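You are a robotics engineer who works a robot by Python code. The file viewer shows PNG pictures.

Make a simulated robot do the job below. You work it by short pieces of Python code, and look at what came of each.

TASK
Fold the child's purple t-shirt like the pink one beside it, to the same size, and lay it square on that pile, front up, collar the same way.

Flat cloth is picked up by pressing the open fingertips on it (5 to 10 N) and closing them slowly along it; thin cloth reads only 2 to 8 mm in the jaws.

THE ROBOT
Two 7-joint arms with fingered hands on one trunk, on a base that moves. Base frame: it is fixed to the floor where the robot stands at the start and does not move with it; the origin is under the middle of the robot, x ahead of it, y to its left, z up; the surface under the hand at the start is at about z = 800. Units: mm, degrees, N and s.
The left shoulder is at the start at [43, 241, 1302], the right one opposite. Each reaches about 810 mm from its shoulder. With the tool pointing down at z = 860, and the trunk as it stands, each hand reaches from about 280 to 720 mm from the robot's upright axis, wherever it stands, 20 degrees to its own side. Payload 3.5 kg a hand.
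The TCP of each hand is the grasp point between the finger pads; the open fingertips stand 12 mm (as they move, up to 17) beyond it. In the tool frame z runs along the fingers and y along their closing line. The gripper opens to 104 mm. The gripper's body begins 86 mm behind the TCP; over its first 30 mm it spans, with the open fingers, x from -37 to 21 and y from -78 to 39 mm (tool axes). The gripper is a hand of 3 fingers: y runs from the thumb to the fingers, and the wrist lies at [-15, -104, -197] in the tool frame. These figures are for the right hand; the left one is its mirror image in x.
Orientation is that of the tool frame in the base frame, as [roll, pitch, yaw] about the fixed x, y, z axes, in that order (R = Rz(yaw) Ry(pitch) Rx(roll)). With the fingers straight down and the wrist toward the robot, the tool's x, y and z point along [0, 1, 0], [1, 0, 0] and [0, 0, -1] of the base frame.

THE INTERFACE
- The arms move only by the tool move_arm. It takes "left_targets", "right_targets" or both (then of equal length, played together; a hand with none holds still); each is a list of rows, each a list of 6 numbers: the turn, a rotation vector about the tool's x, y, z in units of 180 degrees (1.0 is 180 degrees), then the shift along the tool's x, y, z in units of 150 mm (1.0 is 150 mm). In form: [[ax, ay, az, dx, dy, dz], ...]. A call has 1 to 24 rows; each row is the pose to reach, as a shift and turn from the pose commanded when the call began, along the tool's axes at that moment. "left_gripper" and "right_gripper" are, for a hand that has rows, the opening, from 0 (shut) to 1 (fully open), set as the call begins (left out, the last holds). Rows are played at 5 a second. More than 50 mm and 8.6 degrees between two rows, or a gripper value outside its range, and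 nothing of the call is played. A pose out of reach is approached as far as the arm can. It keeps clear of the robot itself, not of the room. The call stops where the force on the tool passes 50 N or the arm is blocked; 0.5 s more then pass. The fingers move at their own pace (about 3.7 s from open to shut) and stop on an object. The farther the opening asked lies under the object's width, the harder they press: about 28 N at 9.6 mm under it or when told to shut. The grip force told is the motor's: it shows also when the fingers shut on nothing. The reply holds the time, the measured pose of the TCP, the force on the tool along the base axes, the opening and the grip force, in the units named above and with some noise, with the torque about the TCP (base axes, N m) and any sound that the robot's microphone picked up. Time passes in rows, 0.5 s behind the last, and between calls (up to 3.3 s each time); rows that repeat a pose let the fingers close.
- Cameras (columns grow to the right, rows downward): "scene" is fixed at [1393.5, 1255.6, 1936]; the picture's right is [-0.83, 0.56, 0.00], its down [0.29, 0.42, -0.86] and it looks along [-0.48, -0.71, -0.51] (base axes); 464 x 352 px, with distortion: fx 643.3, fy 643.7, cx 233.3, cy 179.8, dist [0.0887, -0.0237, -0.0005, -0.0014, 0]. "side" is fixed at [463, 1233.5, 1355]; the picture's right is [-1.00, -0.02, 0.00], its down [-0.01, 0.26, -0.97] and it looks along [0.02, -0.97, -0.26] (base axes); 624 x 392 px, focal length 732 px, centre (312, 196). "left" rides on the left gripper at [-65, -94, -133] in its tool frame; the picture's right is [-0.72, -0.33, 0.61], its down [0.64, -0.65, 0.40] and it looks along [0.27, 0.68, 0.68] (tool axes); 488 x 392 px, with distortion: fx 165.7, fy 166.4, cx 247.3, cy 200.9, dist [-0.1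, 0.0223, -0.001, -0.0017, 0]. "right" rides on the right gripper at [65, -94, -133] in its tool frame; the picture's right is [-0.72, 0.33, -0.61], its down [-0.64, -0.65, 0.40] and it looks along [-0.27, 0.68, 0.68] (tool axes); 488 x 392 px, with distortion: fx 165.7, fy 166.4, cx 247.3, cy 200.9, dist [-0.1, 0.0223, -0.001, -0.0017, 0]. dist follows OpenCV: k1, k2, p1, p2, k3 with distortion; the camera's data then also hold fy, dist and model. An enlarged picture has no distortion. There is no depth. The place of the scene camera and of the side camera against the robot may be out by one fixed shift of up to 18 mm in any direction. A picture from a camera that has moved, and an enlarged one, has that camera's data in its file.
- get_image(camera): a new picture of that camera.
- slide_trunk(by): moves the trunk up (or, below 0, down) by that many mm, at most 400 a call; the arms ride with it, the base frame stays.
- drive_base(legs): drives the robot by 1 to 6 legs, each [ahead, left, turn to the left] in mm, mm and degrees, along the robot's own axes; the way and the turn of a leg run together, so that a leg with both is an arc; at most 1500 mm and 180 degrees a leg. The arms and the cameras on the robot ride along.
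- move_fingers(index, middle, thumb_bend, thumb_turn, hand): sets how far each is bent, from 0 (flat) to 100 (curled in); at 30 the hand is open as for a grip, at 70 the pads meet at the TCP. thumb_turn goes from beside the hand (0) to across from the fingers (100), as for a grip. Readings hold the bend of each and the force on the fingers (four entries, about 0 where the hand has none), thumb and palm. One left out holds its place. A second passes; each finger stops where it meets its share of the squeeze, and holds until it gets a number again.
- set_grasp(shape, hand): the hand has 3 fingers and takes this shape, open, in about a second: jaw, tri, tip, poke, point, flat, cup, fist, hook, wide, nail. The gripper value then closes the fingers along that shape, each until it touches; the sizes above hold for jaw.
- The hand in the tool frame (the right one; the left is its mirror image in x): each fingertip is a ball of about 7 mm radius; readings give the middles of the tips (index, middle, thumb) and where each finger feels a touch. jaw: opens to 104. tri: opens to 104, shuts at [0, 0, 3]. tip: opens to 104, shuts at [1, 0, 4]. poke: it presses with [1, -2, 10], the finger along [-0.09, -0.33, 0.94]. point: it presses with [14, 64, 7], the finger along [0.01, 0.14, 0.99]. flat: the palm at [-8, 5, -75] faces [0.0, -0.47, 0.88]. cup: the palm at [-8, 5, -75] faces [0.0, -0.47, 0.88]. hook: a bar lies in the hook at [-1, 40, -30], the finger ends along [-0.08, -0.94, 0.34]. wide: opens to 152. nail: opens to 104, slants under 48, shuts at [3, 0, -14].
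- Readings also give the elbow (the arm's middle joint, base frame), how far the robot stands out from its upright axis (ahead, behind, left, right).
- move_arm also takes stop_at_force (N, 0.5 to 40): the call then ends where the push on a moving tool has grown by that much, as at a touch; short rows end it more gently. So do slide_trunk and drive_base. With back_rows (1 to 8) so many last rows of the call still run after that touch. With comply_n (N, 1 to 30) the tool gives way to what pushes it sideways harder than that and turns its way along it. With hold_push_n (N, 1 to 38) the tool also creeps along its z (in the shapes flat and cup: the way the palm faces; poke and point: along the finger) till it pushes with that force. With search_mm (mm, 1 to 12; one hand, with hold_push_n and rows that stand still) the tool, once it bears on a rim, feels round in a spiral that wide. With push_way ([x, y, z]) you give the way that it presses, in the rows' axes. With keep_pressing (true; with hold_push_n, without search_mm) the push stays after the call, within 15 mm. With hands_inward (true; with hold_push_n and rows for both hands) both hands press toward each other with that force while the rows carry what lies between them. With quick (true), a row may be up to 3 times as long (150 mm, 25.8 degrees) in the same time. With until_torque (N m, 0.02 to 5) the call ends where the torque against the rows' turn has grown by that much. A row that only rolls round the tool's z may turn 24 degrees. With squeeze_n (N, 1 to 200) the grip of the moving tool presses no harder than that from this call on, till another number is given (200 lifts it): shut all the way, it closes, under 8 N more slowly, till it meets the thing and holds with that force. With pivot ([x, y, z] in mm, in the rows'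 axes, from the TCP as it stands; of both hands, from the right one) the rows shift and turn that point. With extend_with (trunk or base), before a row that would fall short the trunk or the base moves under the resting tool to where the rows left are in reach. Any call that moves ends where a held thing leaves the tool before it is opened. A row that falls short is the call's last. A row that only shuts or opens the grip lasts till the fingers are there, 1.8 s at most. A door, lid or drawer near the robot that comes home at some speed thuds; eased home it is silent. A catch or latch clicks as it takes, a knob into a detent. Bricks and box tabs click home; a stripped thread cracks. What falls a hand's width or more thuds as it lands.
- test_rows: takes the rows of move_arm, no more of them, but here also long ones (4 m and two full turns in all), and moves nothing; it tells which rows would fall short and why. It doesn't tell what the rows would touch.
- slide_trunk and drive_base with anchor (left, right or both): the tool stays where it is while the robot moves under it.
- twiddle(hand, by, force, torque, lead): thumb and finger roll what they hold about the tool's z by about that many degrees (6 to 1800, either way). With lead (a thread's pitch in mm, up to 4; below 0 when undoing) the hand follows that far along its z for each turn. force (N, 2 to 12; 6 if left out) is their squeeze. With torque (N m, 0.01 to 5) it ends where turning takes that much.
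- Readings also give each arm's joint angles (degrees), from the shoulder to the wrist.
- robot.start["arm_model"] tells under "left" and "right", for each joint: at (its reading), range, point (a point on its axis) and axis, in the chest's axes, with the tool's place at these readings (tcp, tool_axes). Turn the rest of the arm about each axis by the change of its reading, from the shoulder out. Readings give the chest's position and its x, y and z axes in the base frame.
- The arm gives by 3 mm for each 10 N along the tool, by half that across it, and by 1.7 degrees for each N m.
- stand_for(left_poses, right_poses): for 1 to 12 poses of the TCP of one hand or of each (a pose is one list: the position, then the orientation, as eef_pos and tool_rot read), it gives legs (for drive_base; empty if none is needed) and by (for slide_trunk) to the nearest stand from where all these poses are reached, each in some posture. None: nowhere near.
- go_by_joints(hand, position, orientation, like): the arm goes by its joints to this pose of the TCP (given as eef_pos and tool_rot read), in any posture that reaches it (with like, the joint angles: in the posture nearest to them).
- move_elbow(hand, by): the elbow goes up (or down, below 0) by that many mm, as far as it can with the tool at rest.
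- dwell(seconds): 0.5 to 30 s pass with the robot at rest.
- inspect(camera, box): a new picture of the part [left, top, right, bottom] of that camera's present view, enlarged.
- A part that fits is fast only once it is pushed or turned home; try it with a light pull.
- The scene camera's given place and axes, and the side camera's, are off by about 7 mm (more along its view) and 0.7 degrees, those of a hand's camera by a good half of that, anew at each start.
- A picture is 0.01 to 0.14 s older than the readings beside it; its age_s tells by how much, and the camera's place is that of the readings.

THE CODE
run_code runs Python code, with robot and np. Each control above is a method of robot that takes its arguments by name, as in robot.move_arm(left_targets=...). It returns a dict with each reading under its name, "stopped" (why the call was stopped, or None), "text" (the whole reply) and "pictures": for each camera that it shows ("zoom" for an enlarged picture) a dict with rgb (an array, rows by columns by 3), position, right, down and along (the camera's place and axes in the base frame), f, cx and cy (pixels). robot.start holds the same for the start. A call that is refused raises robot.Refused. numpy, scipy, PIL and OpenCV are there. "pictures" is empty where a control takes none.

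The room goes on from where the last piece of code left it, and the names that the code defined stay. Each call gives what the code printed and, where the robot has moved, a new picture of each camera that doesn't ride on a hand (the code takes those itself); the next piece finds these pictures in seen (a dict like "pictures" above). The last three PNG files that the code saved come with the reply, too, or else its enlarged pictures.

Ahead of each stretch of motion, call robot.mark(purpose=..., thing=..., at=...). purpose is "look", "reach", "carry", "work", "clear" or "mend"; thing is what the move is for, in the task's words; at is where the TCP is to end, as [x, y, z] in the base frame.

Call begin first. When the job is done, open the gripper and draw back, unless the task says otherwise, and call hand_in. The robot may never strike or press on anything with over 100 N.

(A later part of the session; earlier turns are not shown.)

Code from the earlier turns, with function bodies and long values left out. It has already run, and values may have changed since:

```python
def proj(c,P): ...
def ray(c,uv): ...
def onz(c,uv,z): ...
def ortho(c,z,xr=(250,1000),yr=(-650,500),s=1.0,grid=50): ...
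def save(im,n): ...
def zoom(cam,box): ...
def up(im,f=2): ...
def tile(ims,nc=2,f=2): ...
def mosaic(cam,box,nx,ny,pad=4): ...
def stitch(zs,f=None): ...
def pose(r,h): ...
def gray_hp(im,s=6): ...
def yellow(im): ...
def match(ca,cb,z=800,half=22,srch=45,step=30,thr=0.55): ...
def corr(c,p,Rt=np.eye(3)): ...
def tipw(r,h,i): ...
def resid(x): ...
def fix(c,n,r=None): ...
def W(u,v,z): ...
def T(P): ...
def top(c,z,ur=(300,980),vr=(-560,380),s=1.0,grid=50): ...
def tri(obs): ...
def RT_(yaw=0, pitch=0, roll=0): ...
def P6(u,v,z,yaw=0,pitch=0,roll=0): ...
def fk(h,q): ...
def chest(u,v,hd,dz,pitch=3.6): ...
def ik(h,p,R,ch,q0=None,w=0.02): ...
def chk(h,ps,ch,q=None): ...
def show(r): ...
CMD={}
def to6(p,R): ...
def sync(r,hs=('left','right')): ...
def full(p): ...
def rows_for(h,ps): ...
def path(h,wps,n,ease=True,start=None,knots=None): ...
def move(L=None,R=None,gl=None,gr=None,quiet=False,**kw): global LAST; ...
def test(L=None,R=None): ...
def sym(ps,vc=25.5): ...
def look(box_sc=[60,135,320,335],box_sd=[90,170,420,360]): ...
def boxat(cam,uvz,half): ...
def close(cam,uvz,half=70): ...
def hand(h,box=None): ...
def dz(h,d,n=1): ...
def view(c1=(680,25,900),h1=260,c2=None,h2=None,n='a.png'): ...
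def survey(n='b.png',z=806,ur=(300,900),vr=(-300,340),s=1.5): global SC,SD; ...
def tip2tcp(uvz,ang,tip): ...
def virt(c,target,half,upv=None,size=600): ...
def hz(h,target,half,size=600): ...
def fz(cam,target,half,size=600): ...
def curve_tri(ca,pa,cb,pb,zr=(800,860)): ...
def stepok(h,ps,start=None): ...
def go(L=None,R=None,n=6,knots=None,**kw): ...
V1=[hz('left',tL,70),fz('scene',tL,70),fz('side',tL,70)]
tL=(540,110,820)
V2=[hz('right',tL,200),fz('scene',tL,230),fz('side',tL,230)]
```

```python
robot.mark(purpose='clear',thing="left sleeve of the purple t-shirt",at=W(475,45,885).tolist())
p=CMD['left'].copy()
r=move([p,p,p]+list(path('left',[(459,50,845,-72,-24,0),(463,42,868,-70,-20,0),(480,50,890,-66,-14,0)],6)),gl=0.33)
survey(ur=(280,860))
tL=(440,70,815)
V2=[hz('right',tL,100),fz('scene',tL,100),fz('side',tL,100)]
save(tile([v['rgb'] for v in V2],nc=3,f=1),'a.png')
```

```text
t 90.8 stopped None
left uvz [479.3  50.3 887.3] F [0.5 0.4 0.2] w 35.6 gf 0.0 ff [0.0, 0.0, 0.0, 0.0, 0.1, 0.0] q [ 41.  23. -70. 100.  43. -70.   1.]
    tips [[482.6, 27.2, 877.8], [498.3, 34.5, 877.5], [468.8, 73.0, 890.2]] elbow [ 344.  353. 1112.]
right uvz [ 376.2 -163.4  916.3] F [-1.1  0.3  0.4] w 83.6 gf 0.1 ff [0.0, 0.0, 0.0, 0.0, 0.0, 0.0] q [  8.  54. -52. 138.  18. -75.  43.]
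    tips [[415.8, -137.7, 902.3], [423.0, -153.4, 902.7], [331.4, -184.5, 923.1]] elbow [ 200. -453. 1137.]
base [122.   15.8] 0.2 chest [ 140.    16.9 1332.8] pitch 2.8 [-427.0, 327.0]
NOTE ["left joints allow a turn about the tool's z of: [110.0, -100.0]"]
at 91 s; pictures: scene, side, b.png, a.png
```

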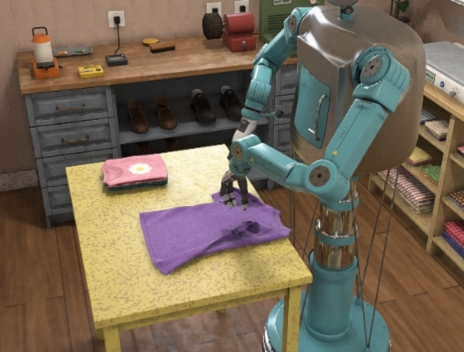

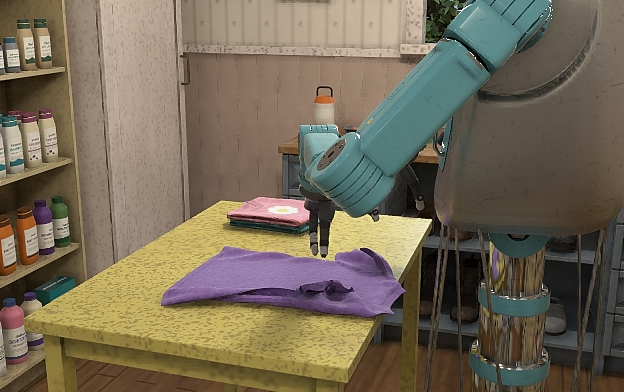

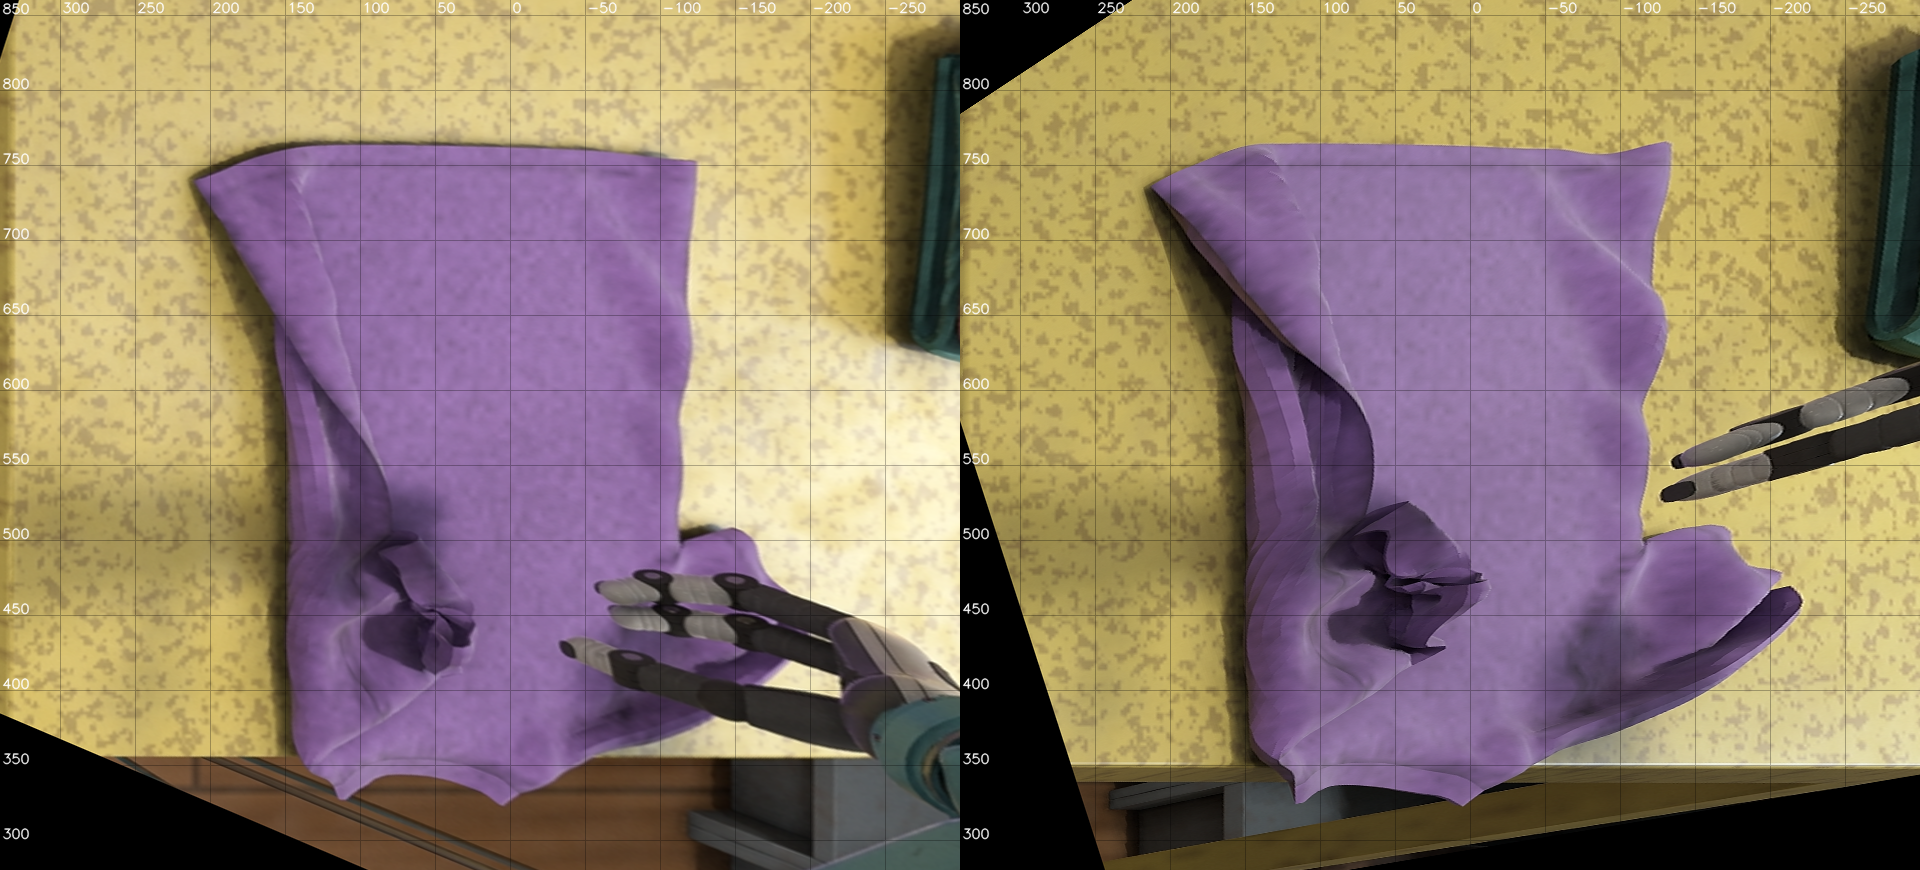

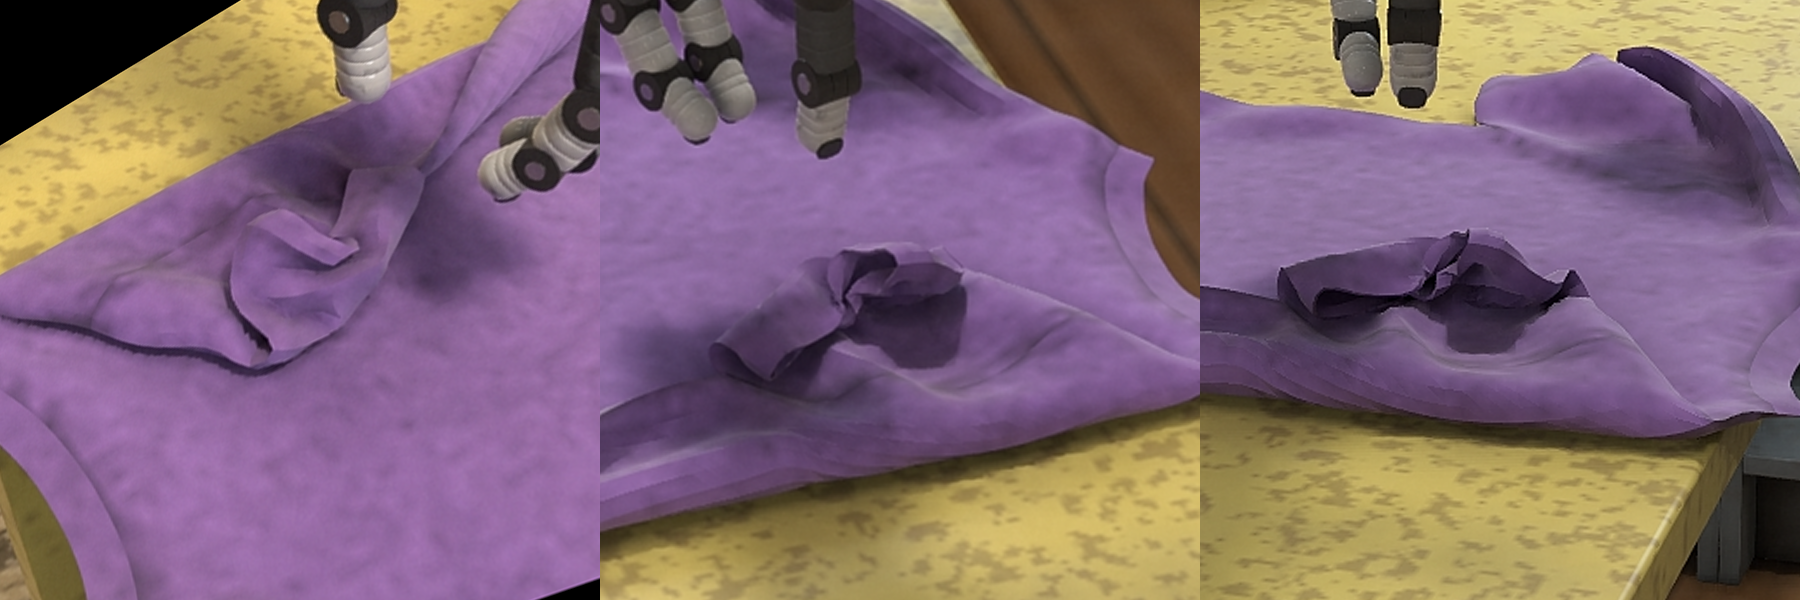

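```python
robot.mark(purpose='mend',thing="bunched left cuff of the purple t-shirt",at=W(455,5,822).tolist())
A=(-20,0,-25)
r=go([(466,100,878,-40,-6,-14),(456,122,845,*A),(455,114,825,*A)],n=10,gl=0.36,quiet=True)
V1=[hz('right',tL,100),fz('scene',tL,100),fz('side',tL,100)]
r=go([(455,80,824,*A),(455,40,822,*A),(455,5,820,*A)],n=9)
V2=[hz('right',tL,100),fz('scene',tL,100),fz('side',tL,100)]
save(tile([v['rgb'] for v in V1+V2],nc=3,f=1),'a.png')
```

```text
NOTE ["left joints allow a turn about the tool's z of: [20.0, -90.0]"]
t 96.0 stopped None
left uvz [454.7   5.5 818.5] F [0.4 1.7 4. ] w 37.4 gf 0.1 ff [0.0, 0.0, 0.0, 0.0, 0.0, 0.0] q [  9.  19. -51.  96.  16. -42.  38.]
    tips [[477.4, -10.9, 817.3], [481.3, 4.6, 810.4], [429.8, 13.4, 815.8]] elbow [ 205.  335. 1043.]
right uvz [ 376.1 -163.3  916.3] F [-0.9  0.  -0.2] w 83.6 gf 0.0 ff [0.1, 0.0, 0.0, 0.0, 0.0, 0.0] q [  8.  54. -52. 138.  18. -75.  43.]
    tips [[415.6, -137.7, 902.3], [422.9, -153.4, 902.7], [331.2, -184.5, 923.1]] elbow [ 200. -453. 1138.]
base [122.   15.8] 0.2 chest [ 139.6   17.  1333.2] pitch 2.8 [-427.0, 327.0]
NOTE ["left joints allow a turn about the tool's z of: [30.0, -40.0]"]
at 96 s; pictures: scene, side, a.png
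```

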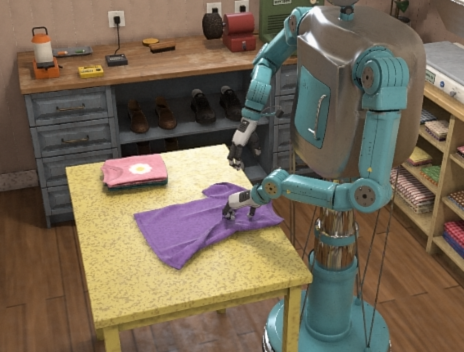

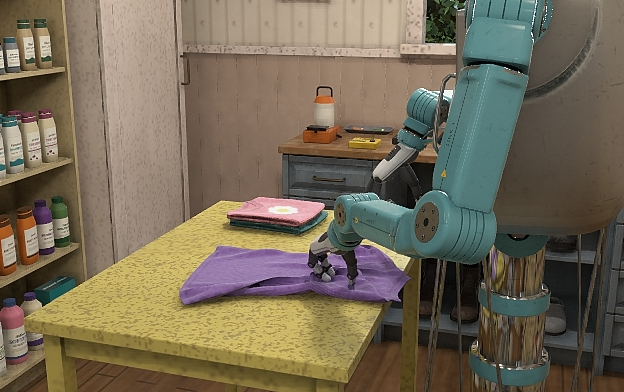

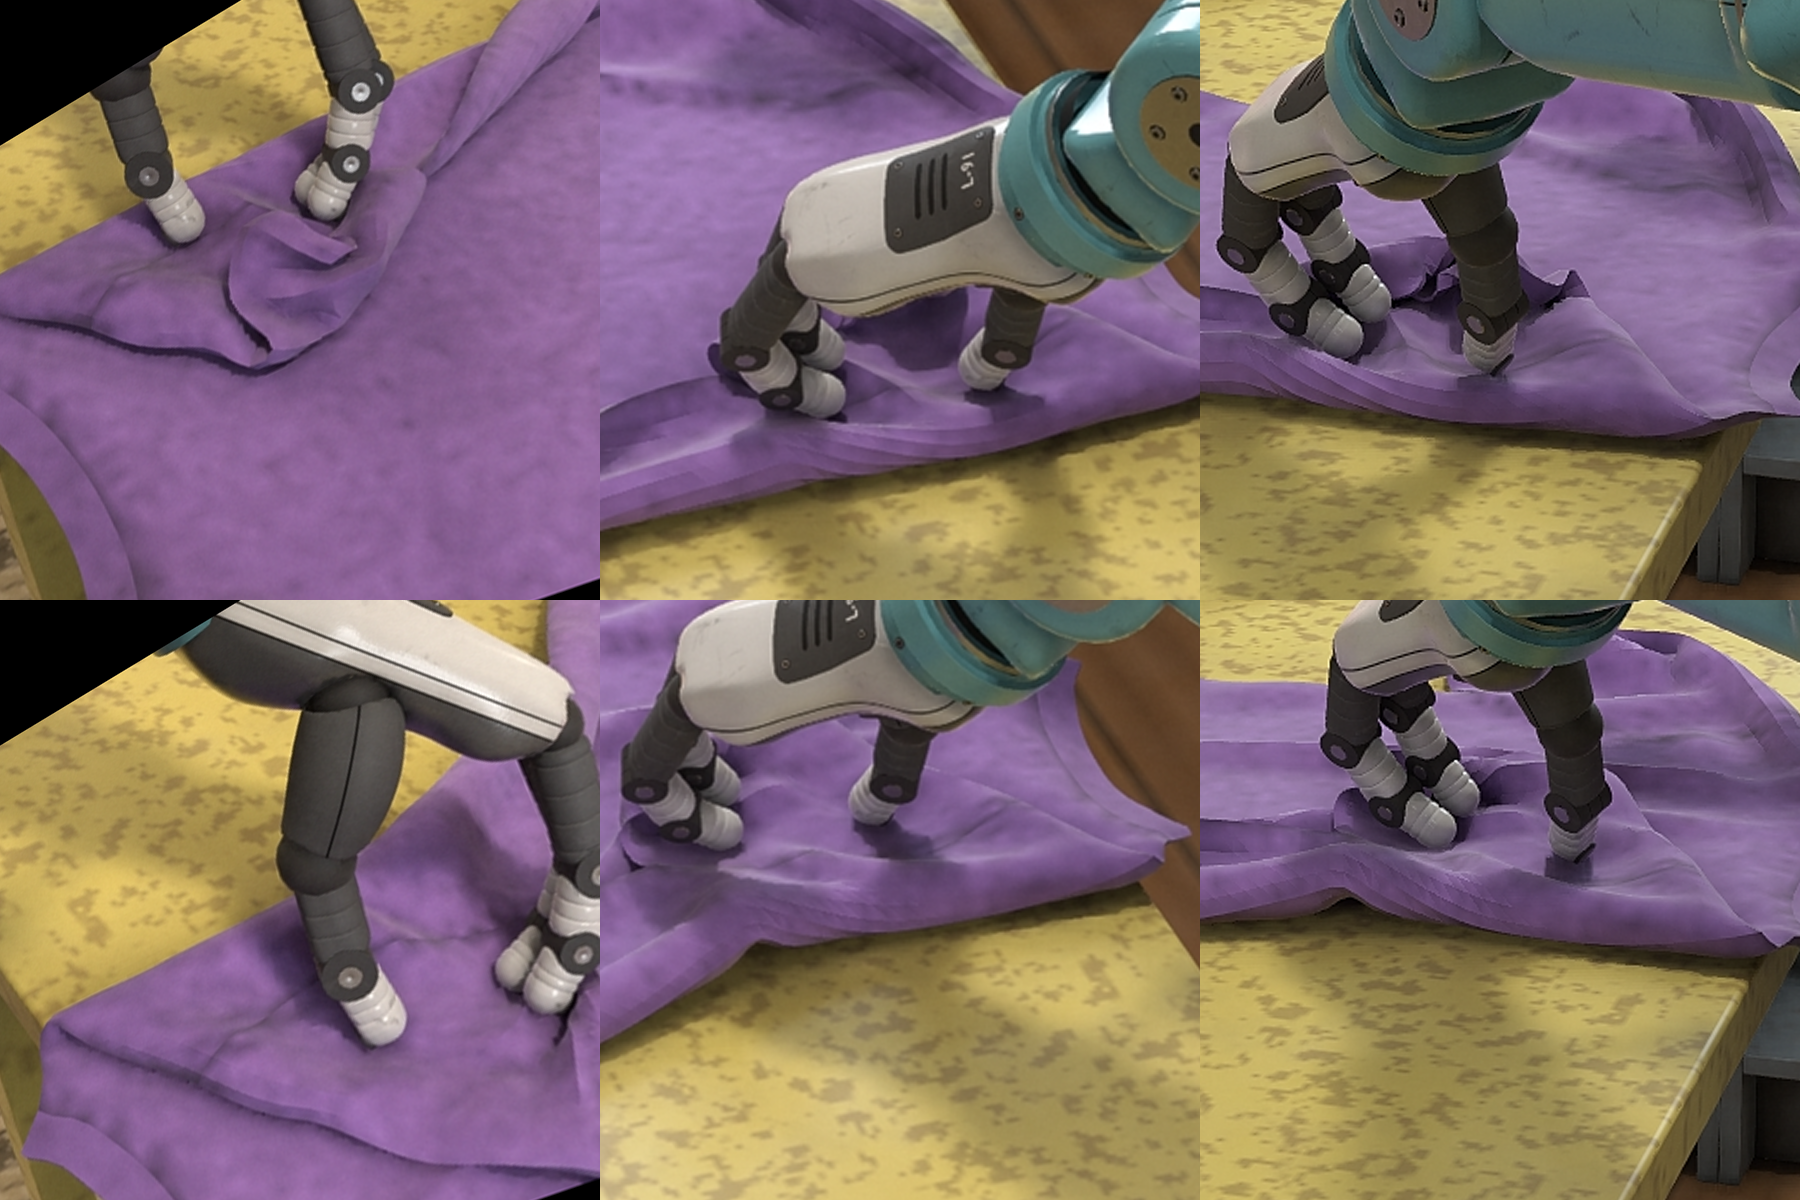

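```python
robot.mark(purpose='clear',thing="purple t-shirt",at=W(450,170,905).tolist())
r=go([(455,12,845,-20,0,-23),(452,70,885,-22,0,-14),(450,170,905,-25,0,0)],n=8)
survey(ur=(280,860))
save(tile([top(hand('right'),804,(280,860),(-300,340),1.5),top(hand('left'),804,(280,860),(-300,340),1.5)],f=1),'a.png')
tL=(450,0,815)
V2=[hz('right',tL,140),fz('scene',tL,140),fz('side',tL,140)]
save(tile([v['rgb'] for v in V2],nc=3,f=1),'c.png')
```

```text
t 98.1 stopped None
left uvz [449.4 170.4 902.3] F [-0.3 -0.4  0.7] w 38.1 gf 0.0 ff [0.0, 0.0, 0.0, 0.0, 0.1, 0.0] q [  7.  44. -46. 127.  12. -64.  35.]
    tips [[471.1, 153.1, 898.0], [477.3, 169.4, 898.7], [425.9, 181.6, 899.5]] elbow [ 193.  450. 1102.]
right uvz [ 376.1 -163.3  916.3] F [-1.1  0.1 -0.2] w 83.6 gf 0.1 ff [0.1, 0.1, 0.1, 0.1, 0.0, 0.0] q [  8.  54. -52. 138.  18. -74.  43.]
    tips [[415.6, -137.7, 902.3], [422.9, -153.4, 902.7], [331.2, -184.5, 923.1]] elbow [ 200. -453. 1138.]
base [122.   15.8] 0.2 chest [ 139.8   16.9 1333.4] pitch 2.8 [-427.0, 327.0]
NOTE ["left joints allow a turn about the tool's z of: [260.0, -90.0]"]
at 98 s; pictures: scene, side, b.png, a.png, c.png
```

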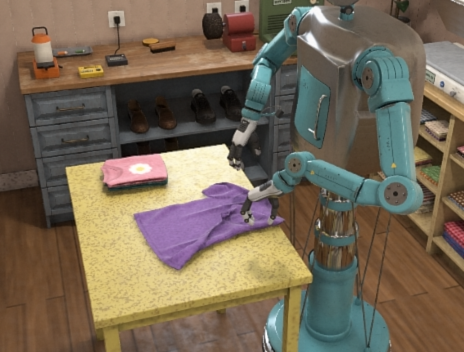

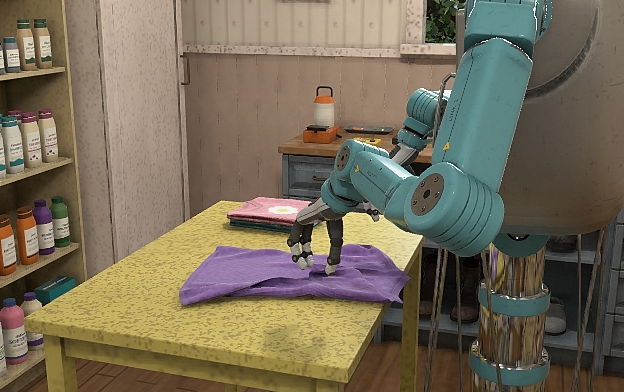

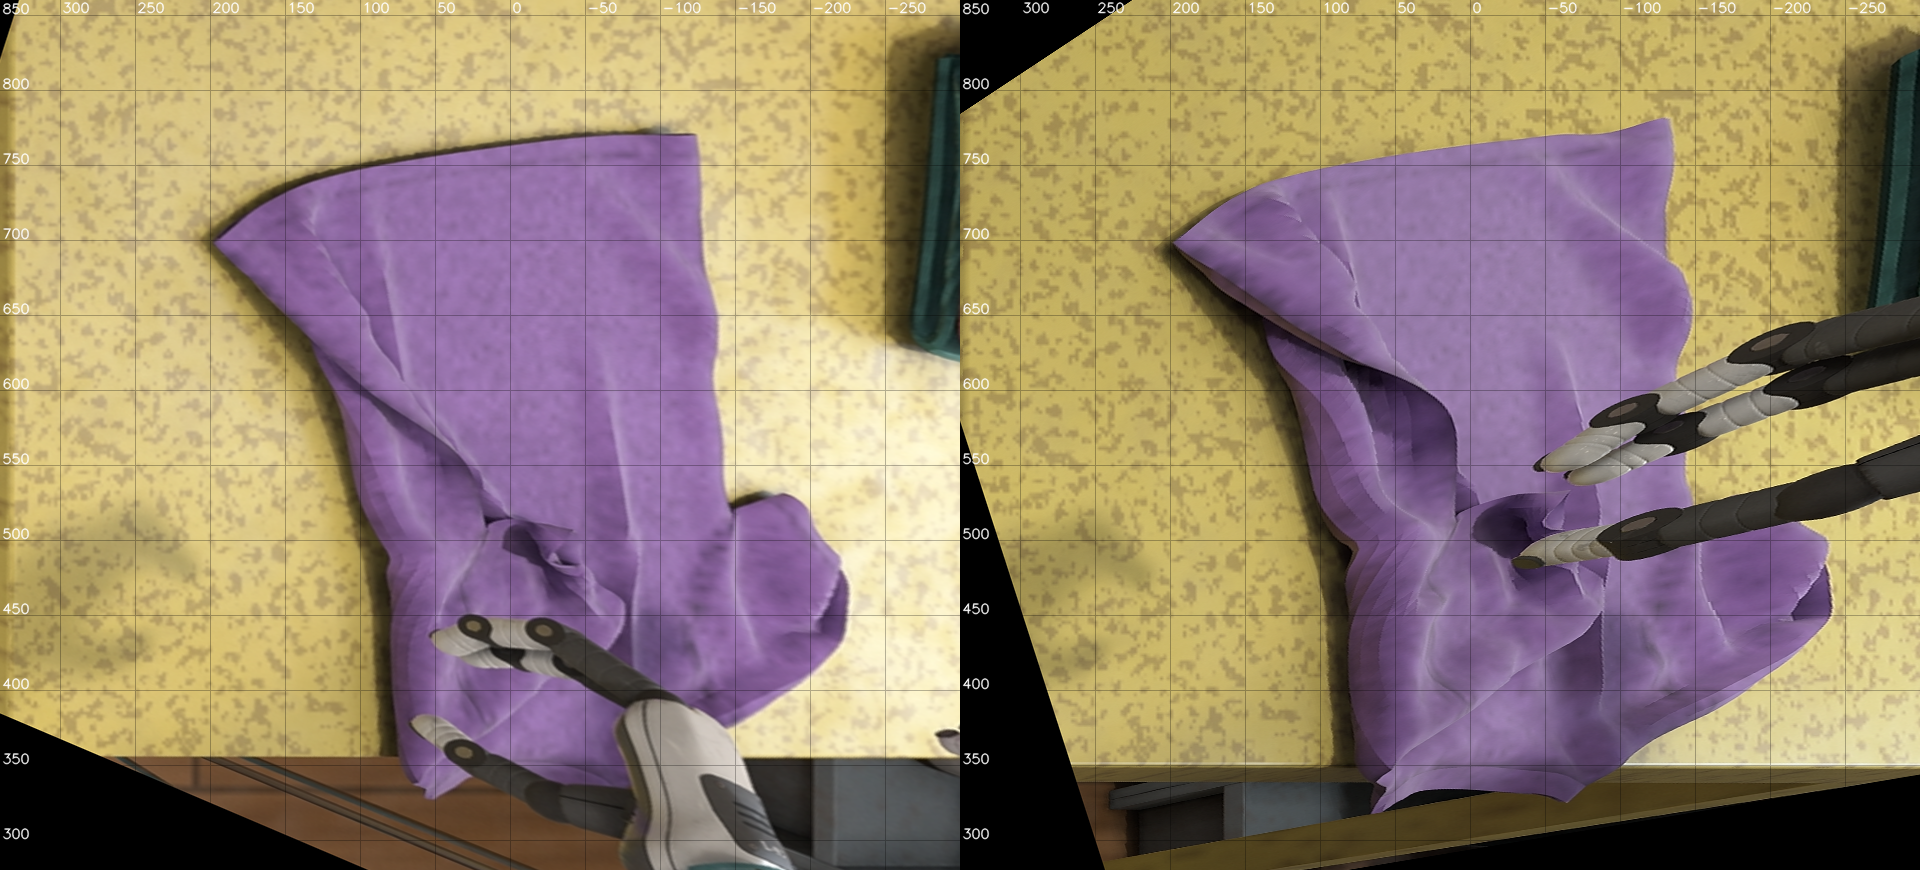

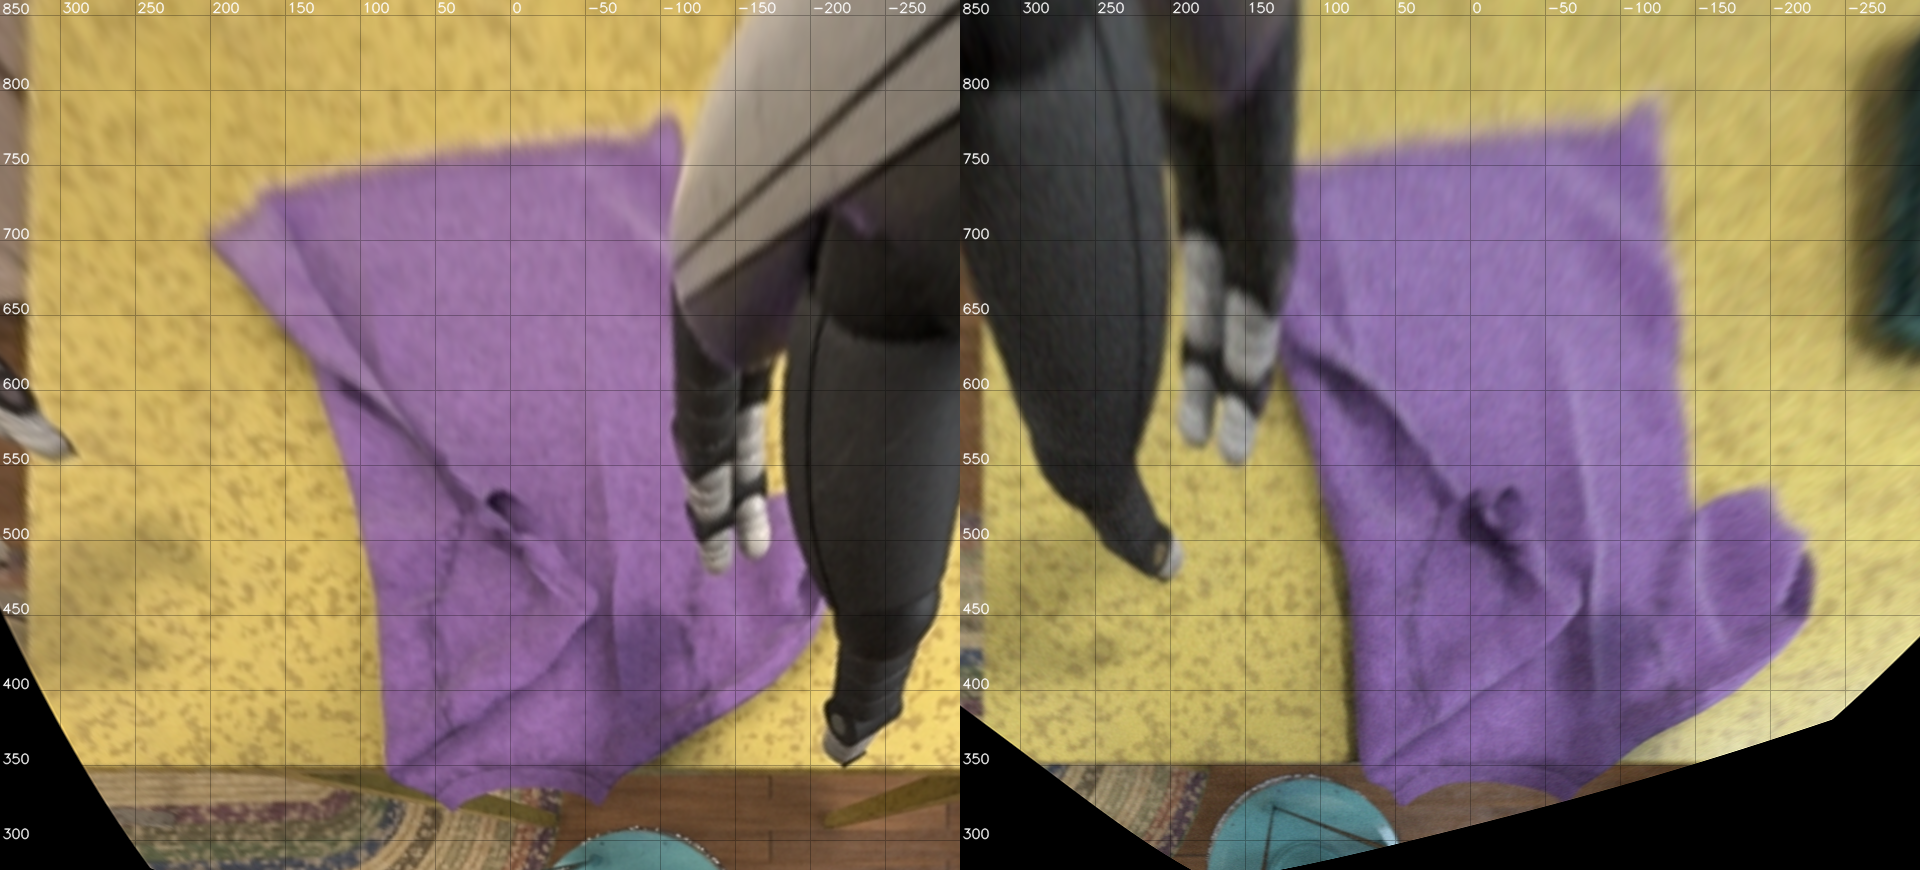

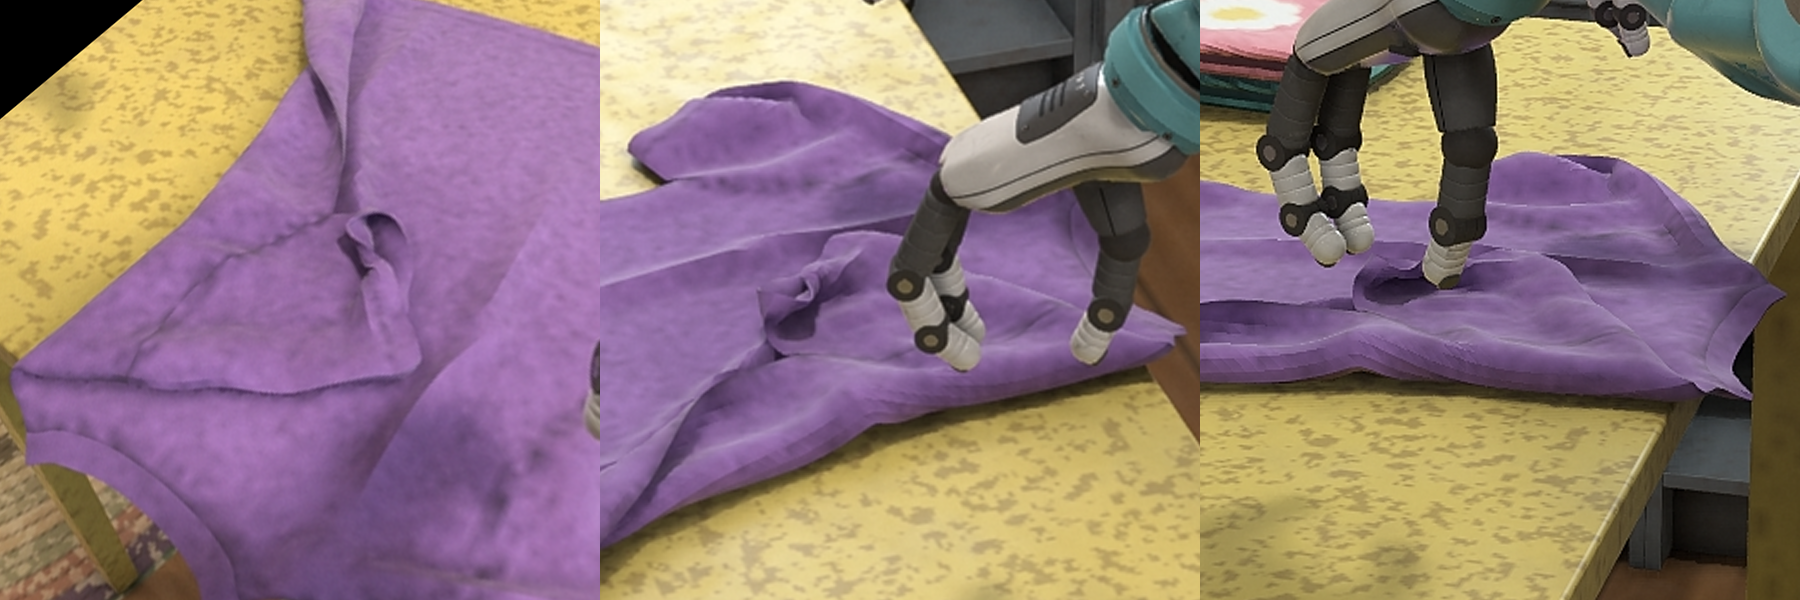

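```python
robot.mark(purpose='mend',thing="skewed purple t-shirt",at=W(478,122,816).tolist())
r=go([(468,80,870,-18,0,0),(476,52,838,-12,0,0),(476,52,821,-12,0,0)],n=9,gl=0.65,quiet=True)
r=move(dz('left',-4,3),hold_push_n=4)
p=CMD['left'].copy(); q=p.copy(); q[0]+=2; q[1]+=45
r=move(path('left',[q],6),hold_push_n=4)
save(tile([top(fix(zoom('scene',[90,165,300,305]),'scene'),806,(280,860),(-300,340),1.5),top(hand('right'),804,(280,860),(-300,340),1.5)],f=1),'a.png')
```

```text
NOTE ["left joints allow a turn about the tool's z of: [220.0, -30.0]"]
t 102.2 stopped None
left uvz [476.4  51.6 815. ] F [-1.1  1.5  4.9] w 66.7 gf 0.0 ff [0.0, 0.0, 0.1, 0.0, 0.0, 0.0] q [  9.  14. -54.  98. -13. -64.  47.]
    tips [[515.3, 37.0, 811.5], [519.2, 53.5, 811.6], [435.7, 60.9, 812.1]] elbow [ 207.  308. 1038.]
right uvz [ 376.  -163.4  916.3] F [-0.9 -0.3  0. ] w 83.6 gf 0.2 ff [0.0, 0.0, 0.0, 0.0, 0.1, 0.1] q [  8.  54. -52. 138.  18. -75.  43.]
    tips [[415.6, -137.8, 902.3], [422.8, -153.5, 902.7], [331.2, -184.6, 923.1]] elbow [ 200. -453. 1138.]
base [122.   15.8] 0.2 chest [ 139.6   16.7 1333.3] pitch 2.8 [-427.0, 327.0]
NOTE ["left joints allow a turn about the tool's z of: [210.0, -30.0]"]
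t 104.0 stopped None
left uvz [479.   96.1 815.2] F [ 0.  -1.1  3.6] w 49.1 gf 1.6 ff [0.1, 0.0, 0.1, 0.0, 0.0, 0.1] q [  8.  21. -51. 102.  -9. -61.  46.]
    tips [[507.4, 84.2, 811.2], [512.0, 98.8, 812.8], [448.2, 102.7, 812.4]] elbow [ 199.  345. 1045.]
right uvz [ 376.1 -163.6  916.3] F [-1.2 -0.3 -0.1] w 83.6 gf 0.1 ff [0.1, 0.0, 0.0, 0.0, 0.1, 0.0] q [  8.  54. -52. 138.  18. -75.  43.]
    tips [[415.6, -138.0, 902.3], [422.9, -153.7, 902.7], [331.2, -184.8, 923.1]] elbow [ 200. -453. 1138.]
base [122.   15.8] 0.2 chest [ 139.8   16.5 1333.3] pitch 2.8 [-427.0, 327.0]
NOTE ["left joints allow a turn about the tool's z of: [220.0, -50.0]"]
at 104 s; pictures: scene, side, a.png
```

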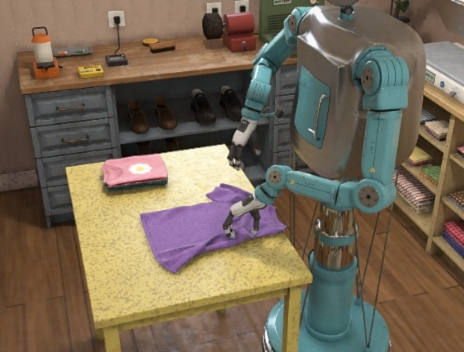

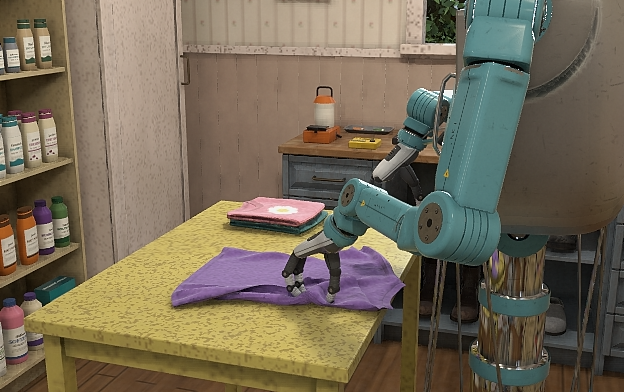

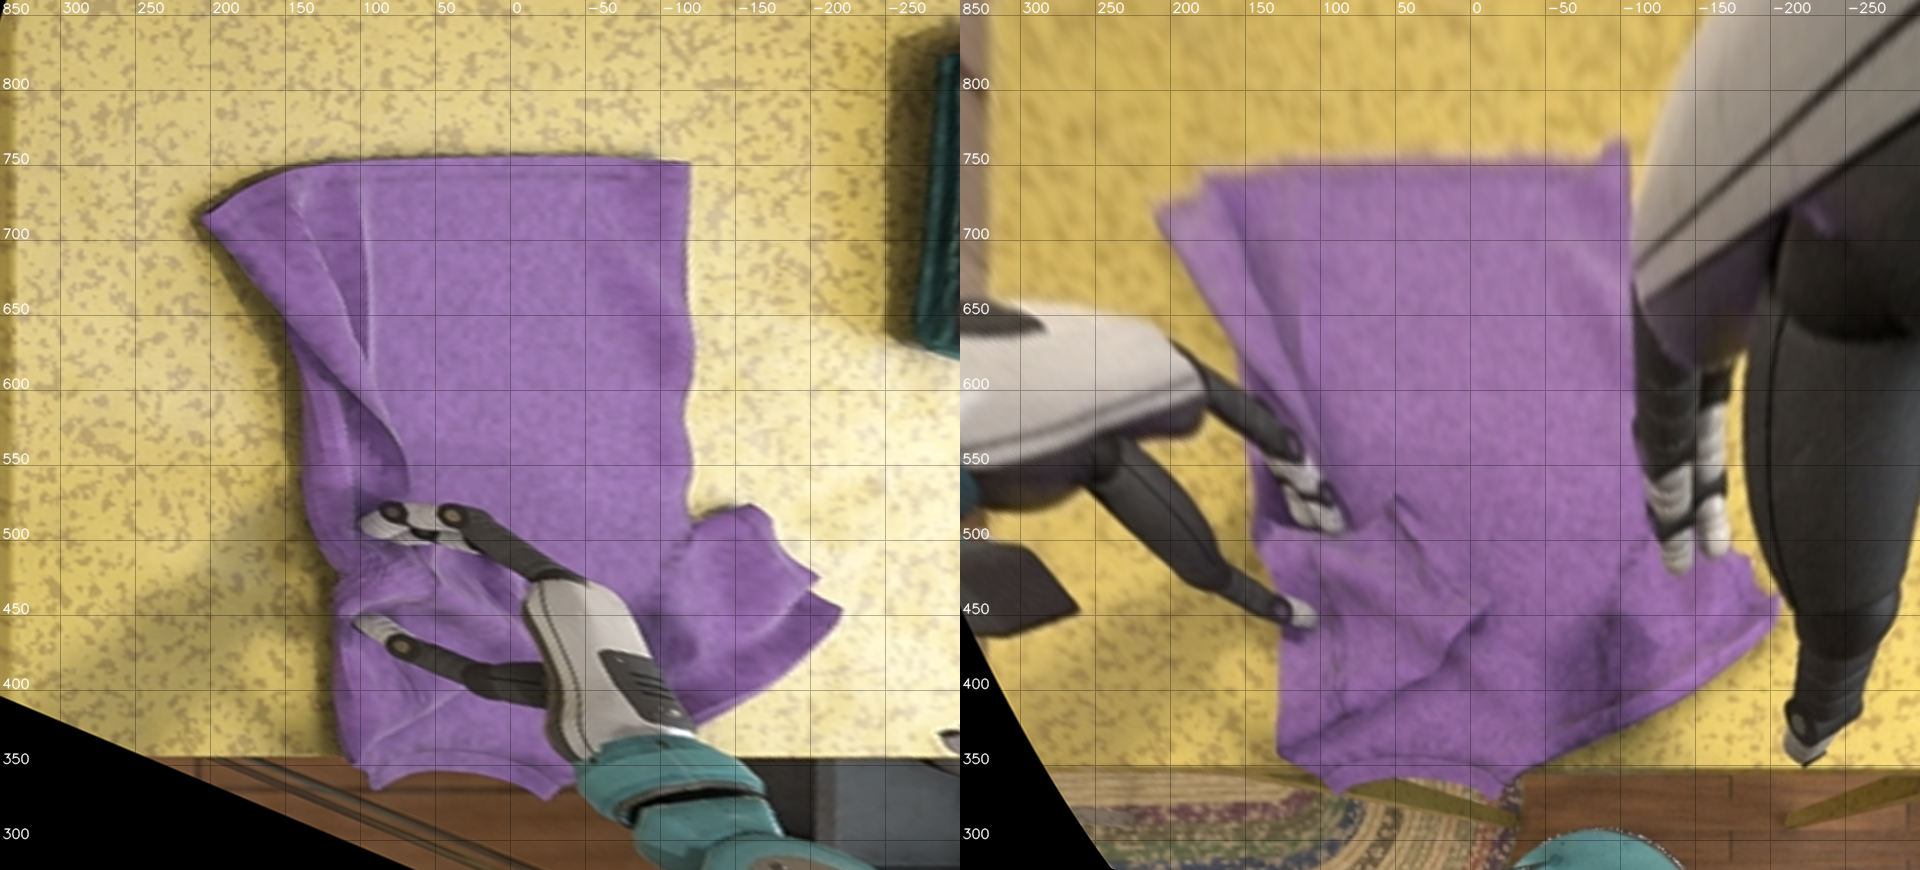

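```python
p=CMD['left'].copy(); q=p.copy(); q[1]+=15
r=move(list(path('left',[q],3))+[q],gl=0.7,hold_push_n=3)
robot.mark(purpose='clear',thing="purple t-shirt",at=W(600,190,990).tolist())
r=go([(480,112,845,-13,0,0),(520,150,930,-22,0,0),(600,190,990,-35,8,0)],n=9,gl=0.7)
survey(ur=(280,860))
tL=(700,160,812); tR=(450,-160,812)
V2=[hz('left',tL,100),fz('scene',tL,100),fz('side',tL,100),hz('right',tR,90),fz('scene',tR,90),fz('side',tR,90)]
save(tile([v['rgb'] for v in V2],nc=3,f=1),'c.png')
```

```text
t 105.4 stopped None
left uvz [477.8 112.1 815.1] F [ 0.2 -0.4  4.2] w 69.3 gf 15.3 ff [0.0, 0.0, 0.0, 0.0, 0.0, 0.1] q [  7.  23. -50. 104.  -8. -60.  45.]
    tips [[516.3, 97.7, 811.0], [521.8, 112.9, 811.6], [439.6, 121.1, 812.0]] elbow [ 196.  357. 1049.]
right uvz [ 376.  -163.5  916.3] F [-1.1  0.1  0.1] w 83.6 gf 0.2 ff [0.0, 0.0, 0.1, 0.0, 0.0, 0.0] q [  8.  54. -52. 138.  18. -75.  43.]
    tips [[415.6, -137.9, 902.3], [422.8, -153.6, 902.7], [331.2, -184.7, 923.1]] elbow [ 200. -453. 1138.]
base [122.   15.8] 0.2 chest [ 139.6   16.5 1333.4] pitch 2.8 [-427.0, 327.0]
NOTE ["left joints allow a turn about the tool's z of: [230.0, -50.0]"]
t 106.7 stopped stopped in row 4 (left hand): the held thing left the tool; the commanded pose is now the measured one
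left uvz [492.  123.6 882.7] F [-0.3  0.2  0.5] w 70.2 gf 0.1 ff [0.1, 0.0, 0.0, 0.1, 0.0, 0.0] q [ 11.  28. -47. 116.   2. -70.  39.]
    tips [[531.7, 106.0, 878.5], [534.4, 122.7, 878.1], [450.0, 135.8, 879.3]] elbow [ 216.  379. 1061.]
right uvz [ 376.1 -163.5  916.3] F [-1.2 -0.1  0.1] w 83.6 gf 0.0 ff [0.0, 0.0, 0.0, 0.0, 0.0, 0.1] q [  8.  54. -52. 138.  18. -75.  43.]
    tips [[415.7, -137.9, 902.3], [422.9, -153.6, 902.7], [331.3, -184.6, 923.1]] elbow [ 200. -453. 1138.]
base [122.   15.8] 0.2 chest [ 139.8   16.6 1333.3] pitch 2.8 [-427.0, 327.0]
NOTE ["left joints allow a turn about the tool's z of: [230.0, -60.0]", 'stopped in row 4 (left hand): the held thing left the tool; the commanded pose is now the measured one']
at 107 s; pictures: scene, side, b.png, c.png
```

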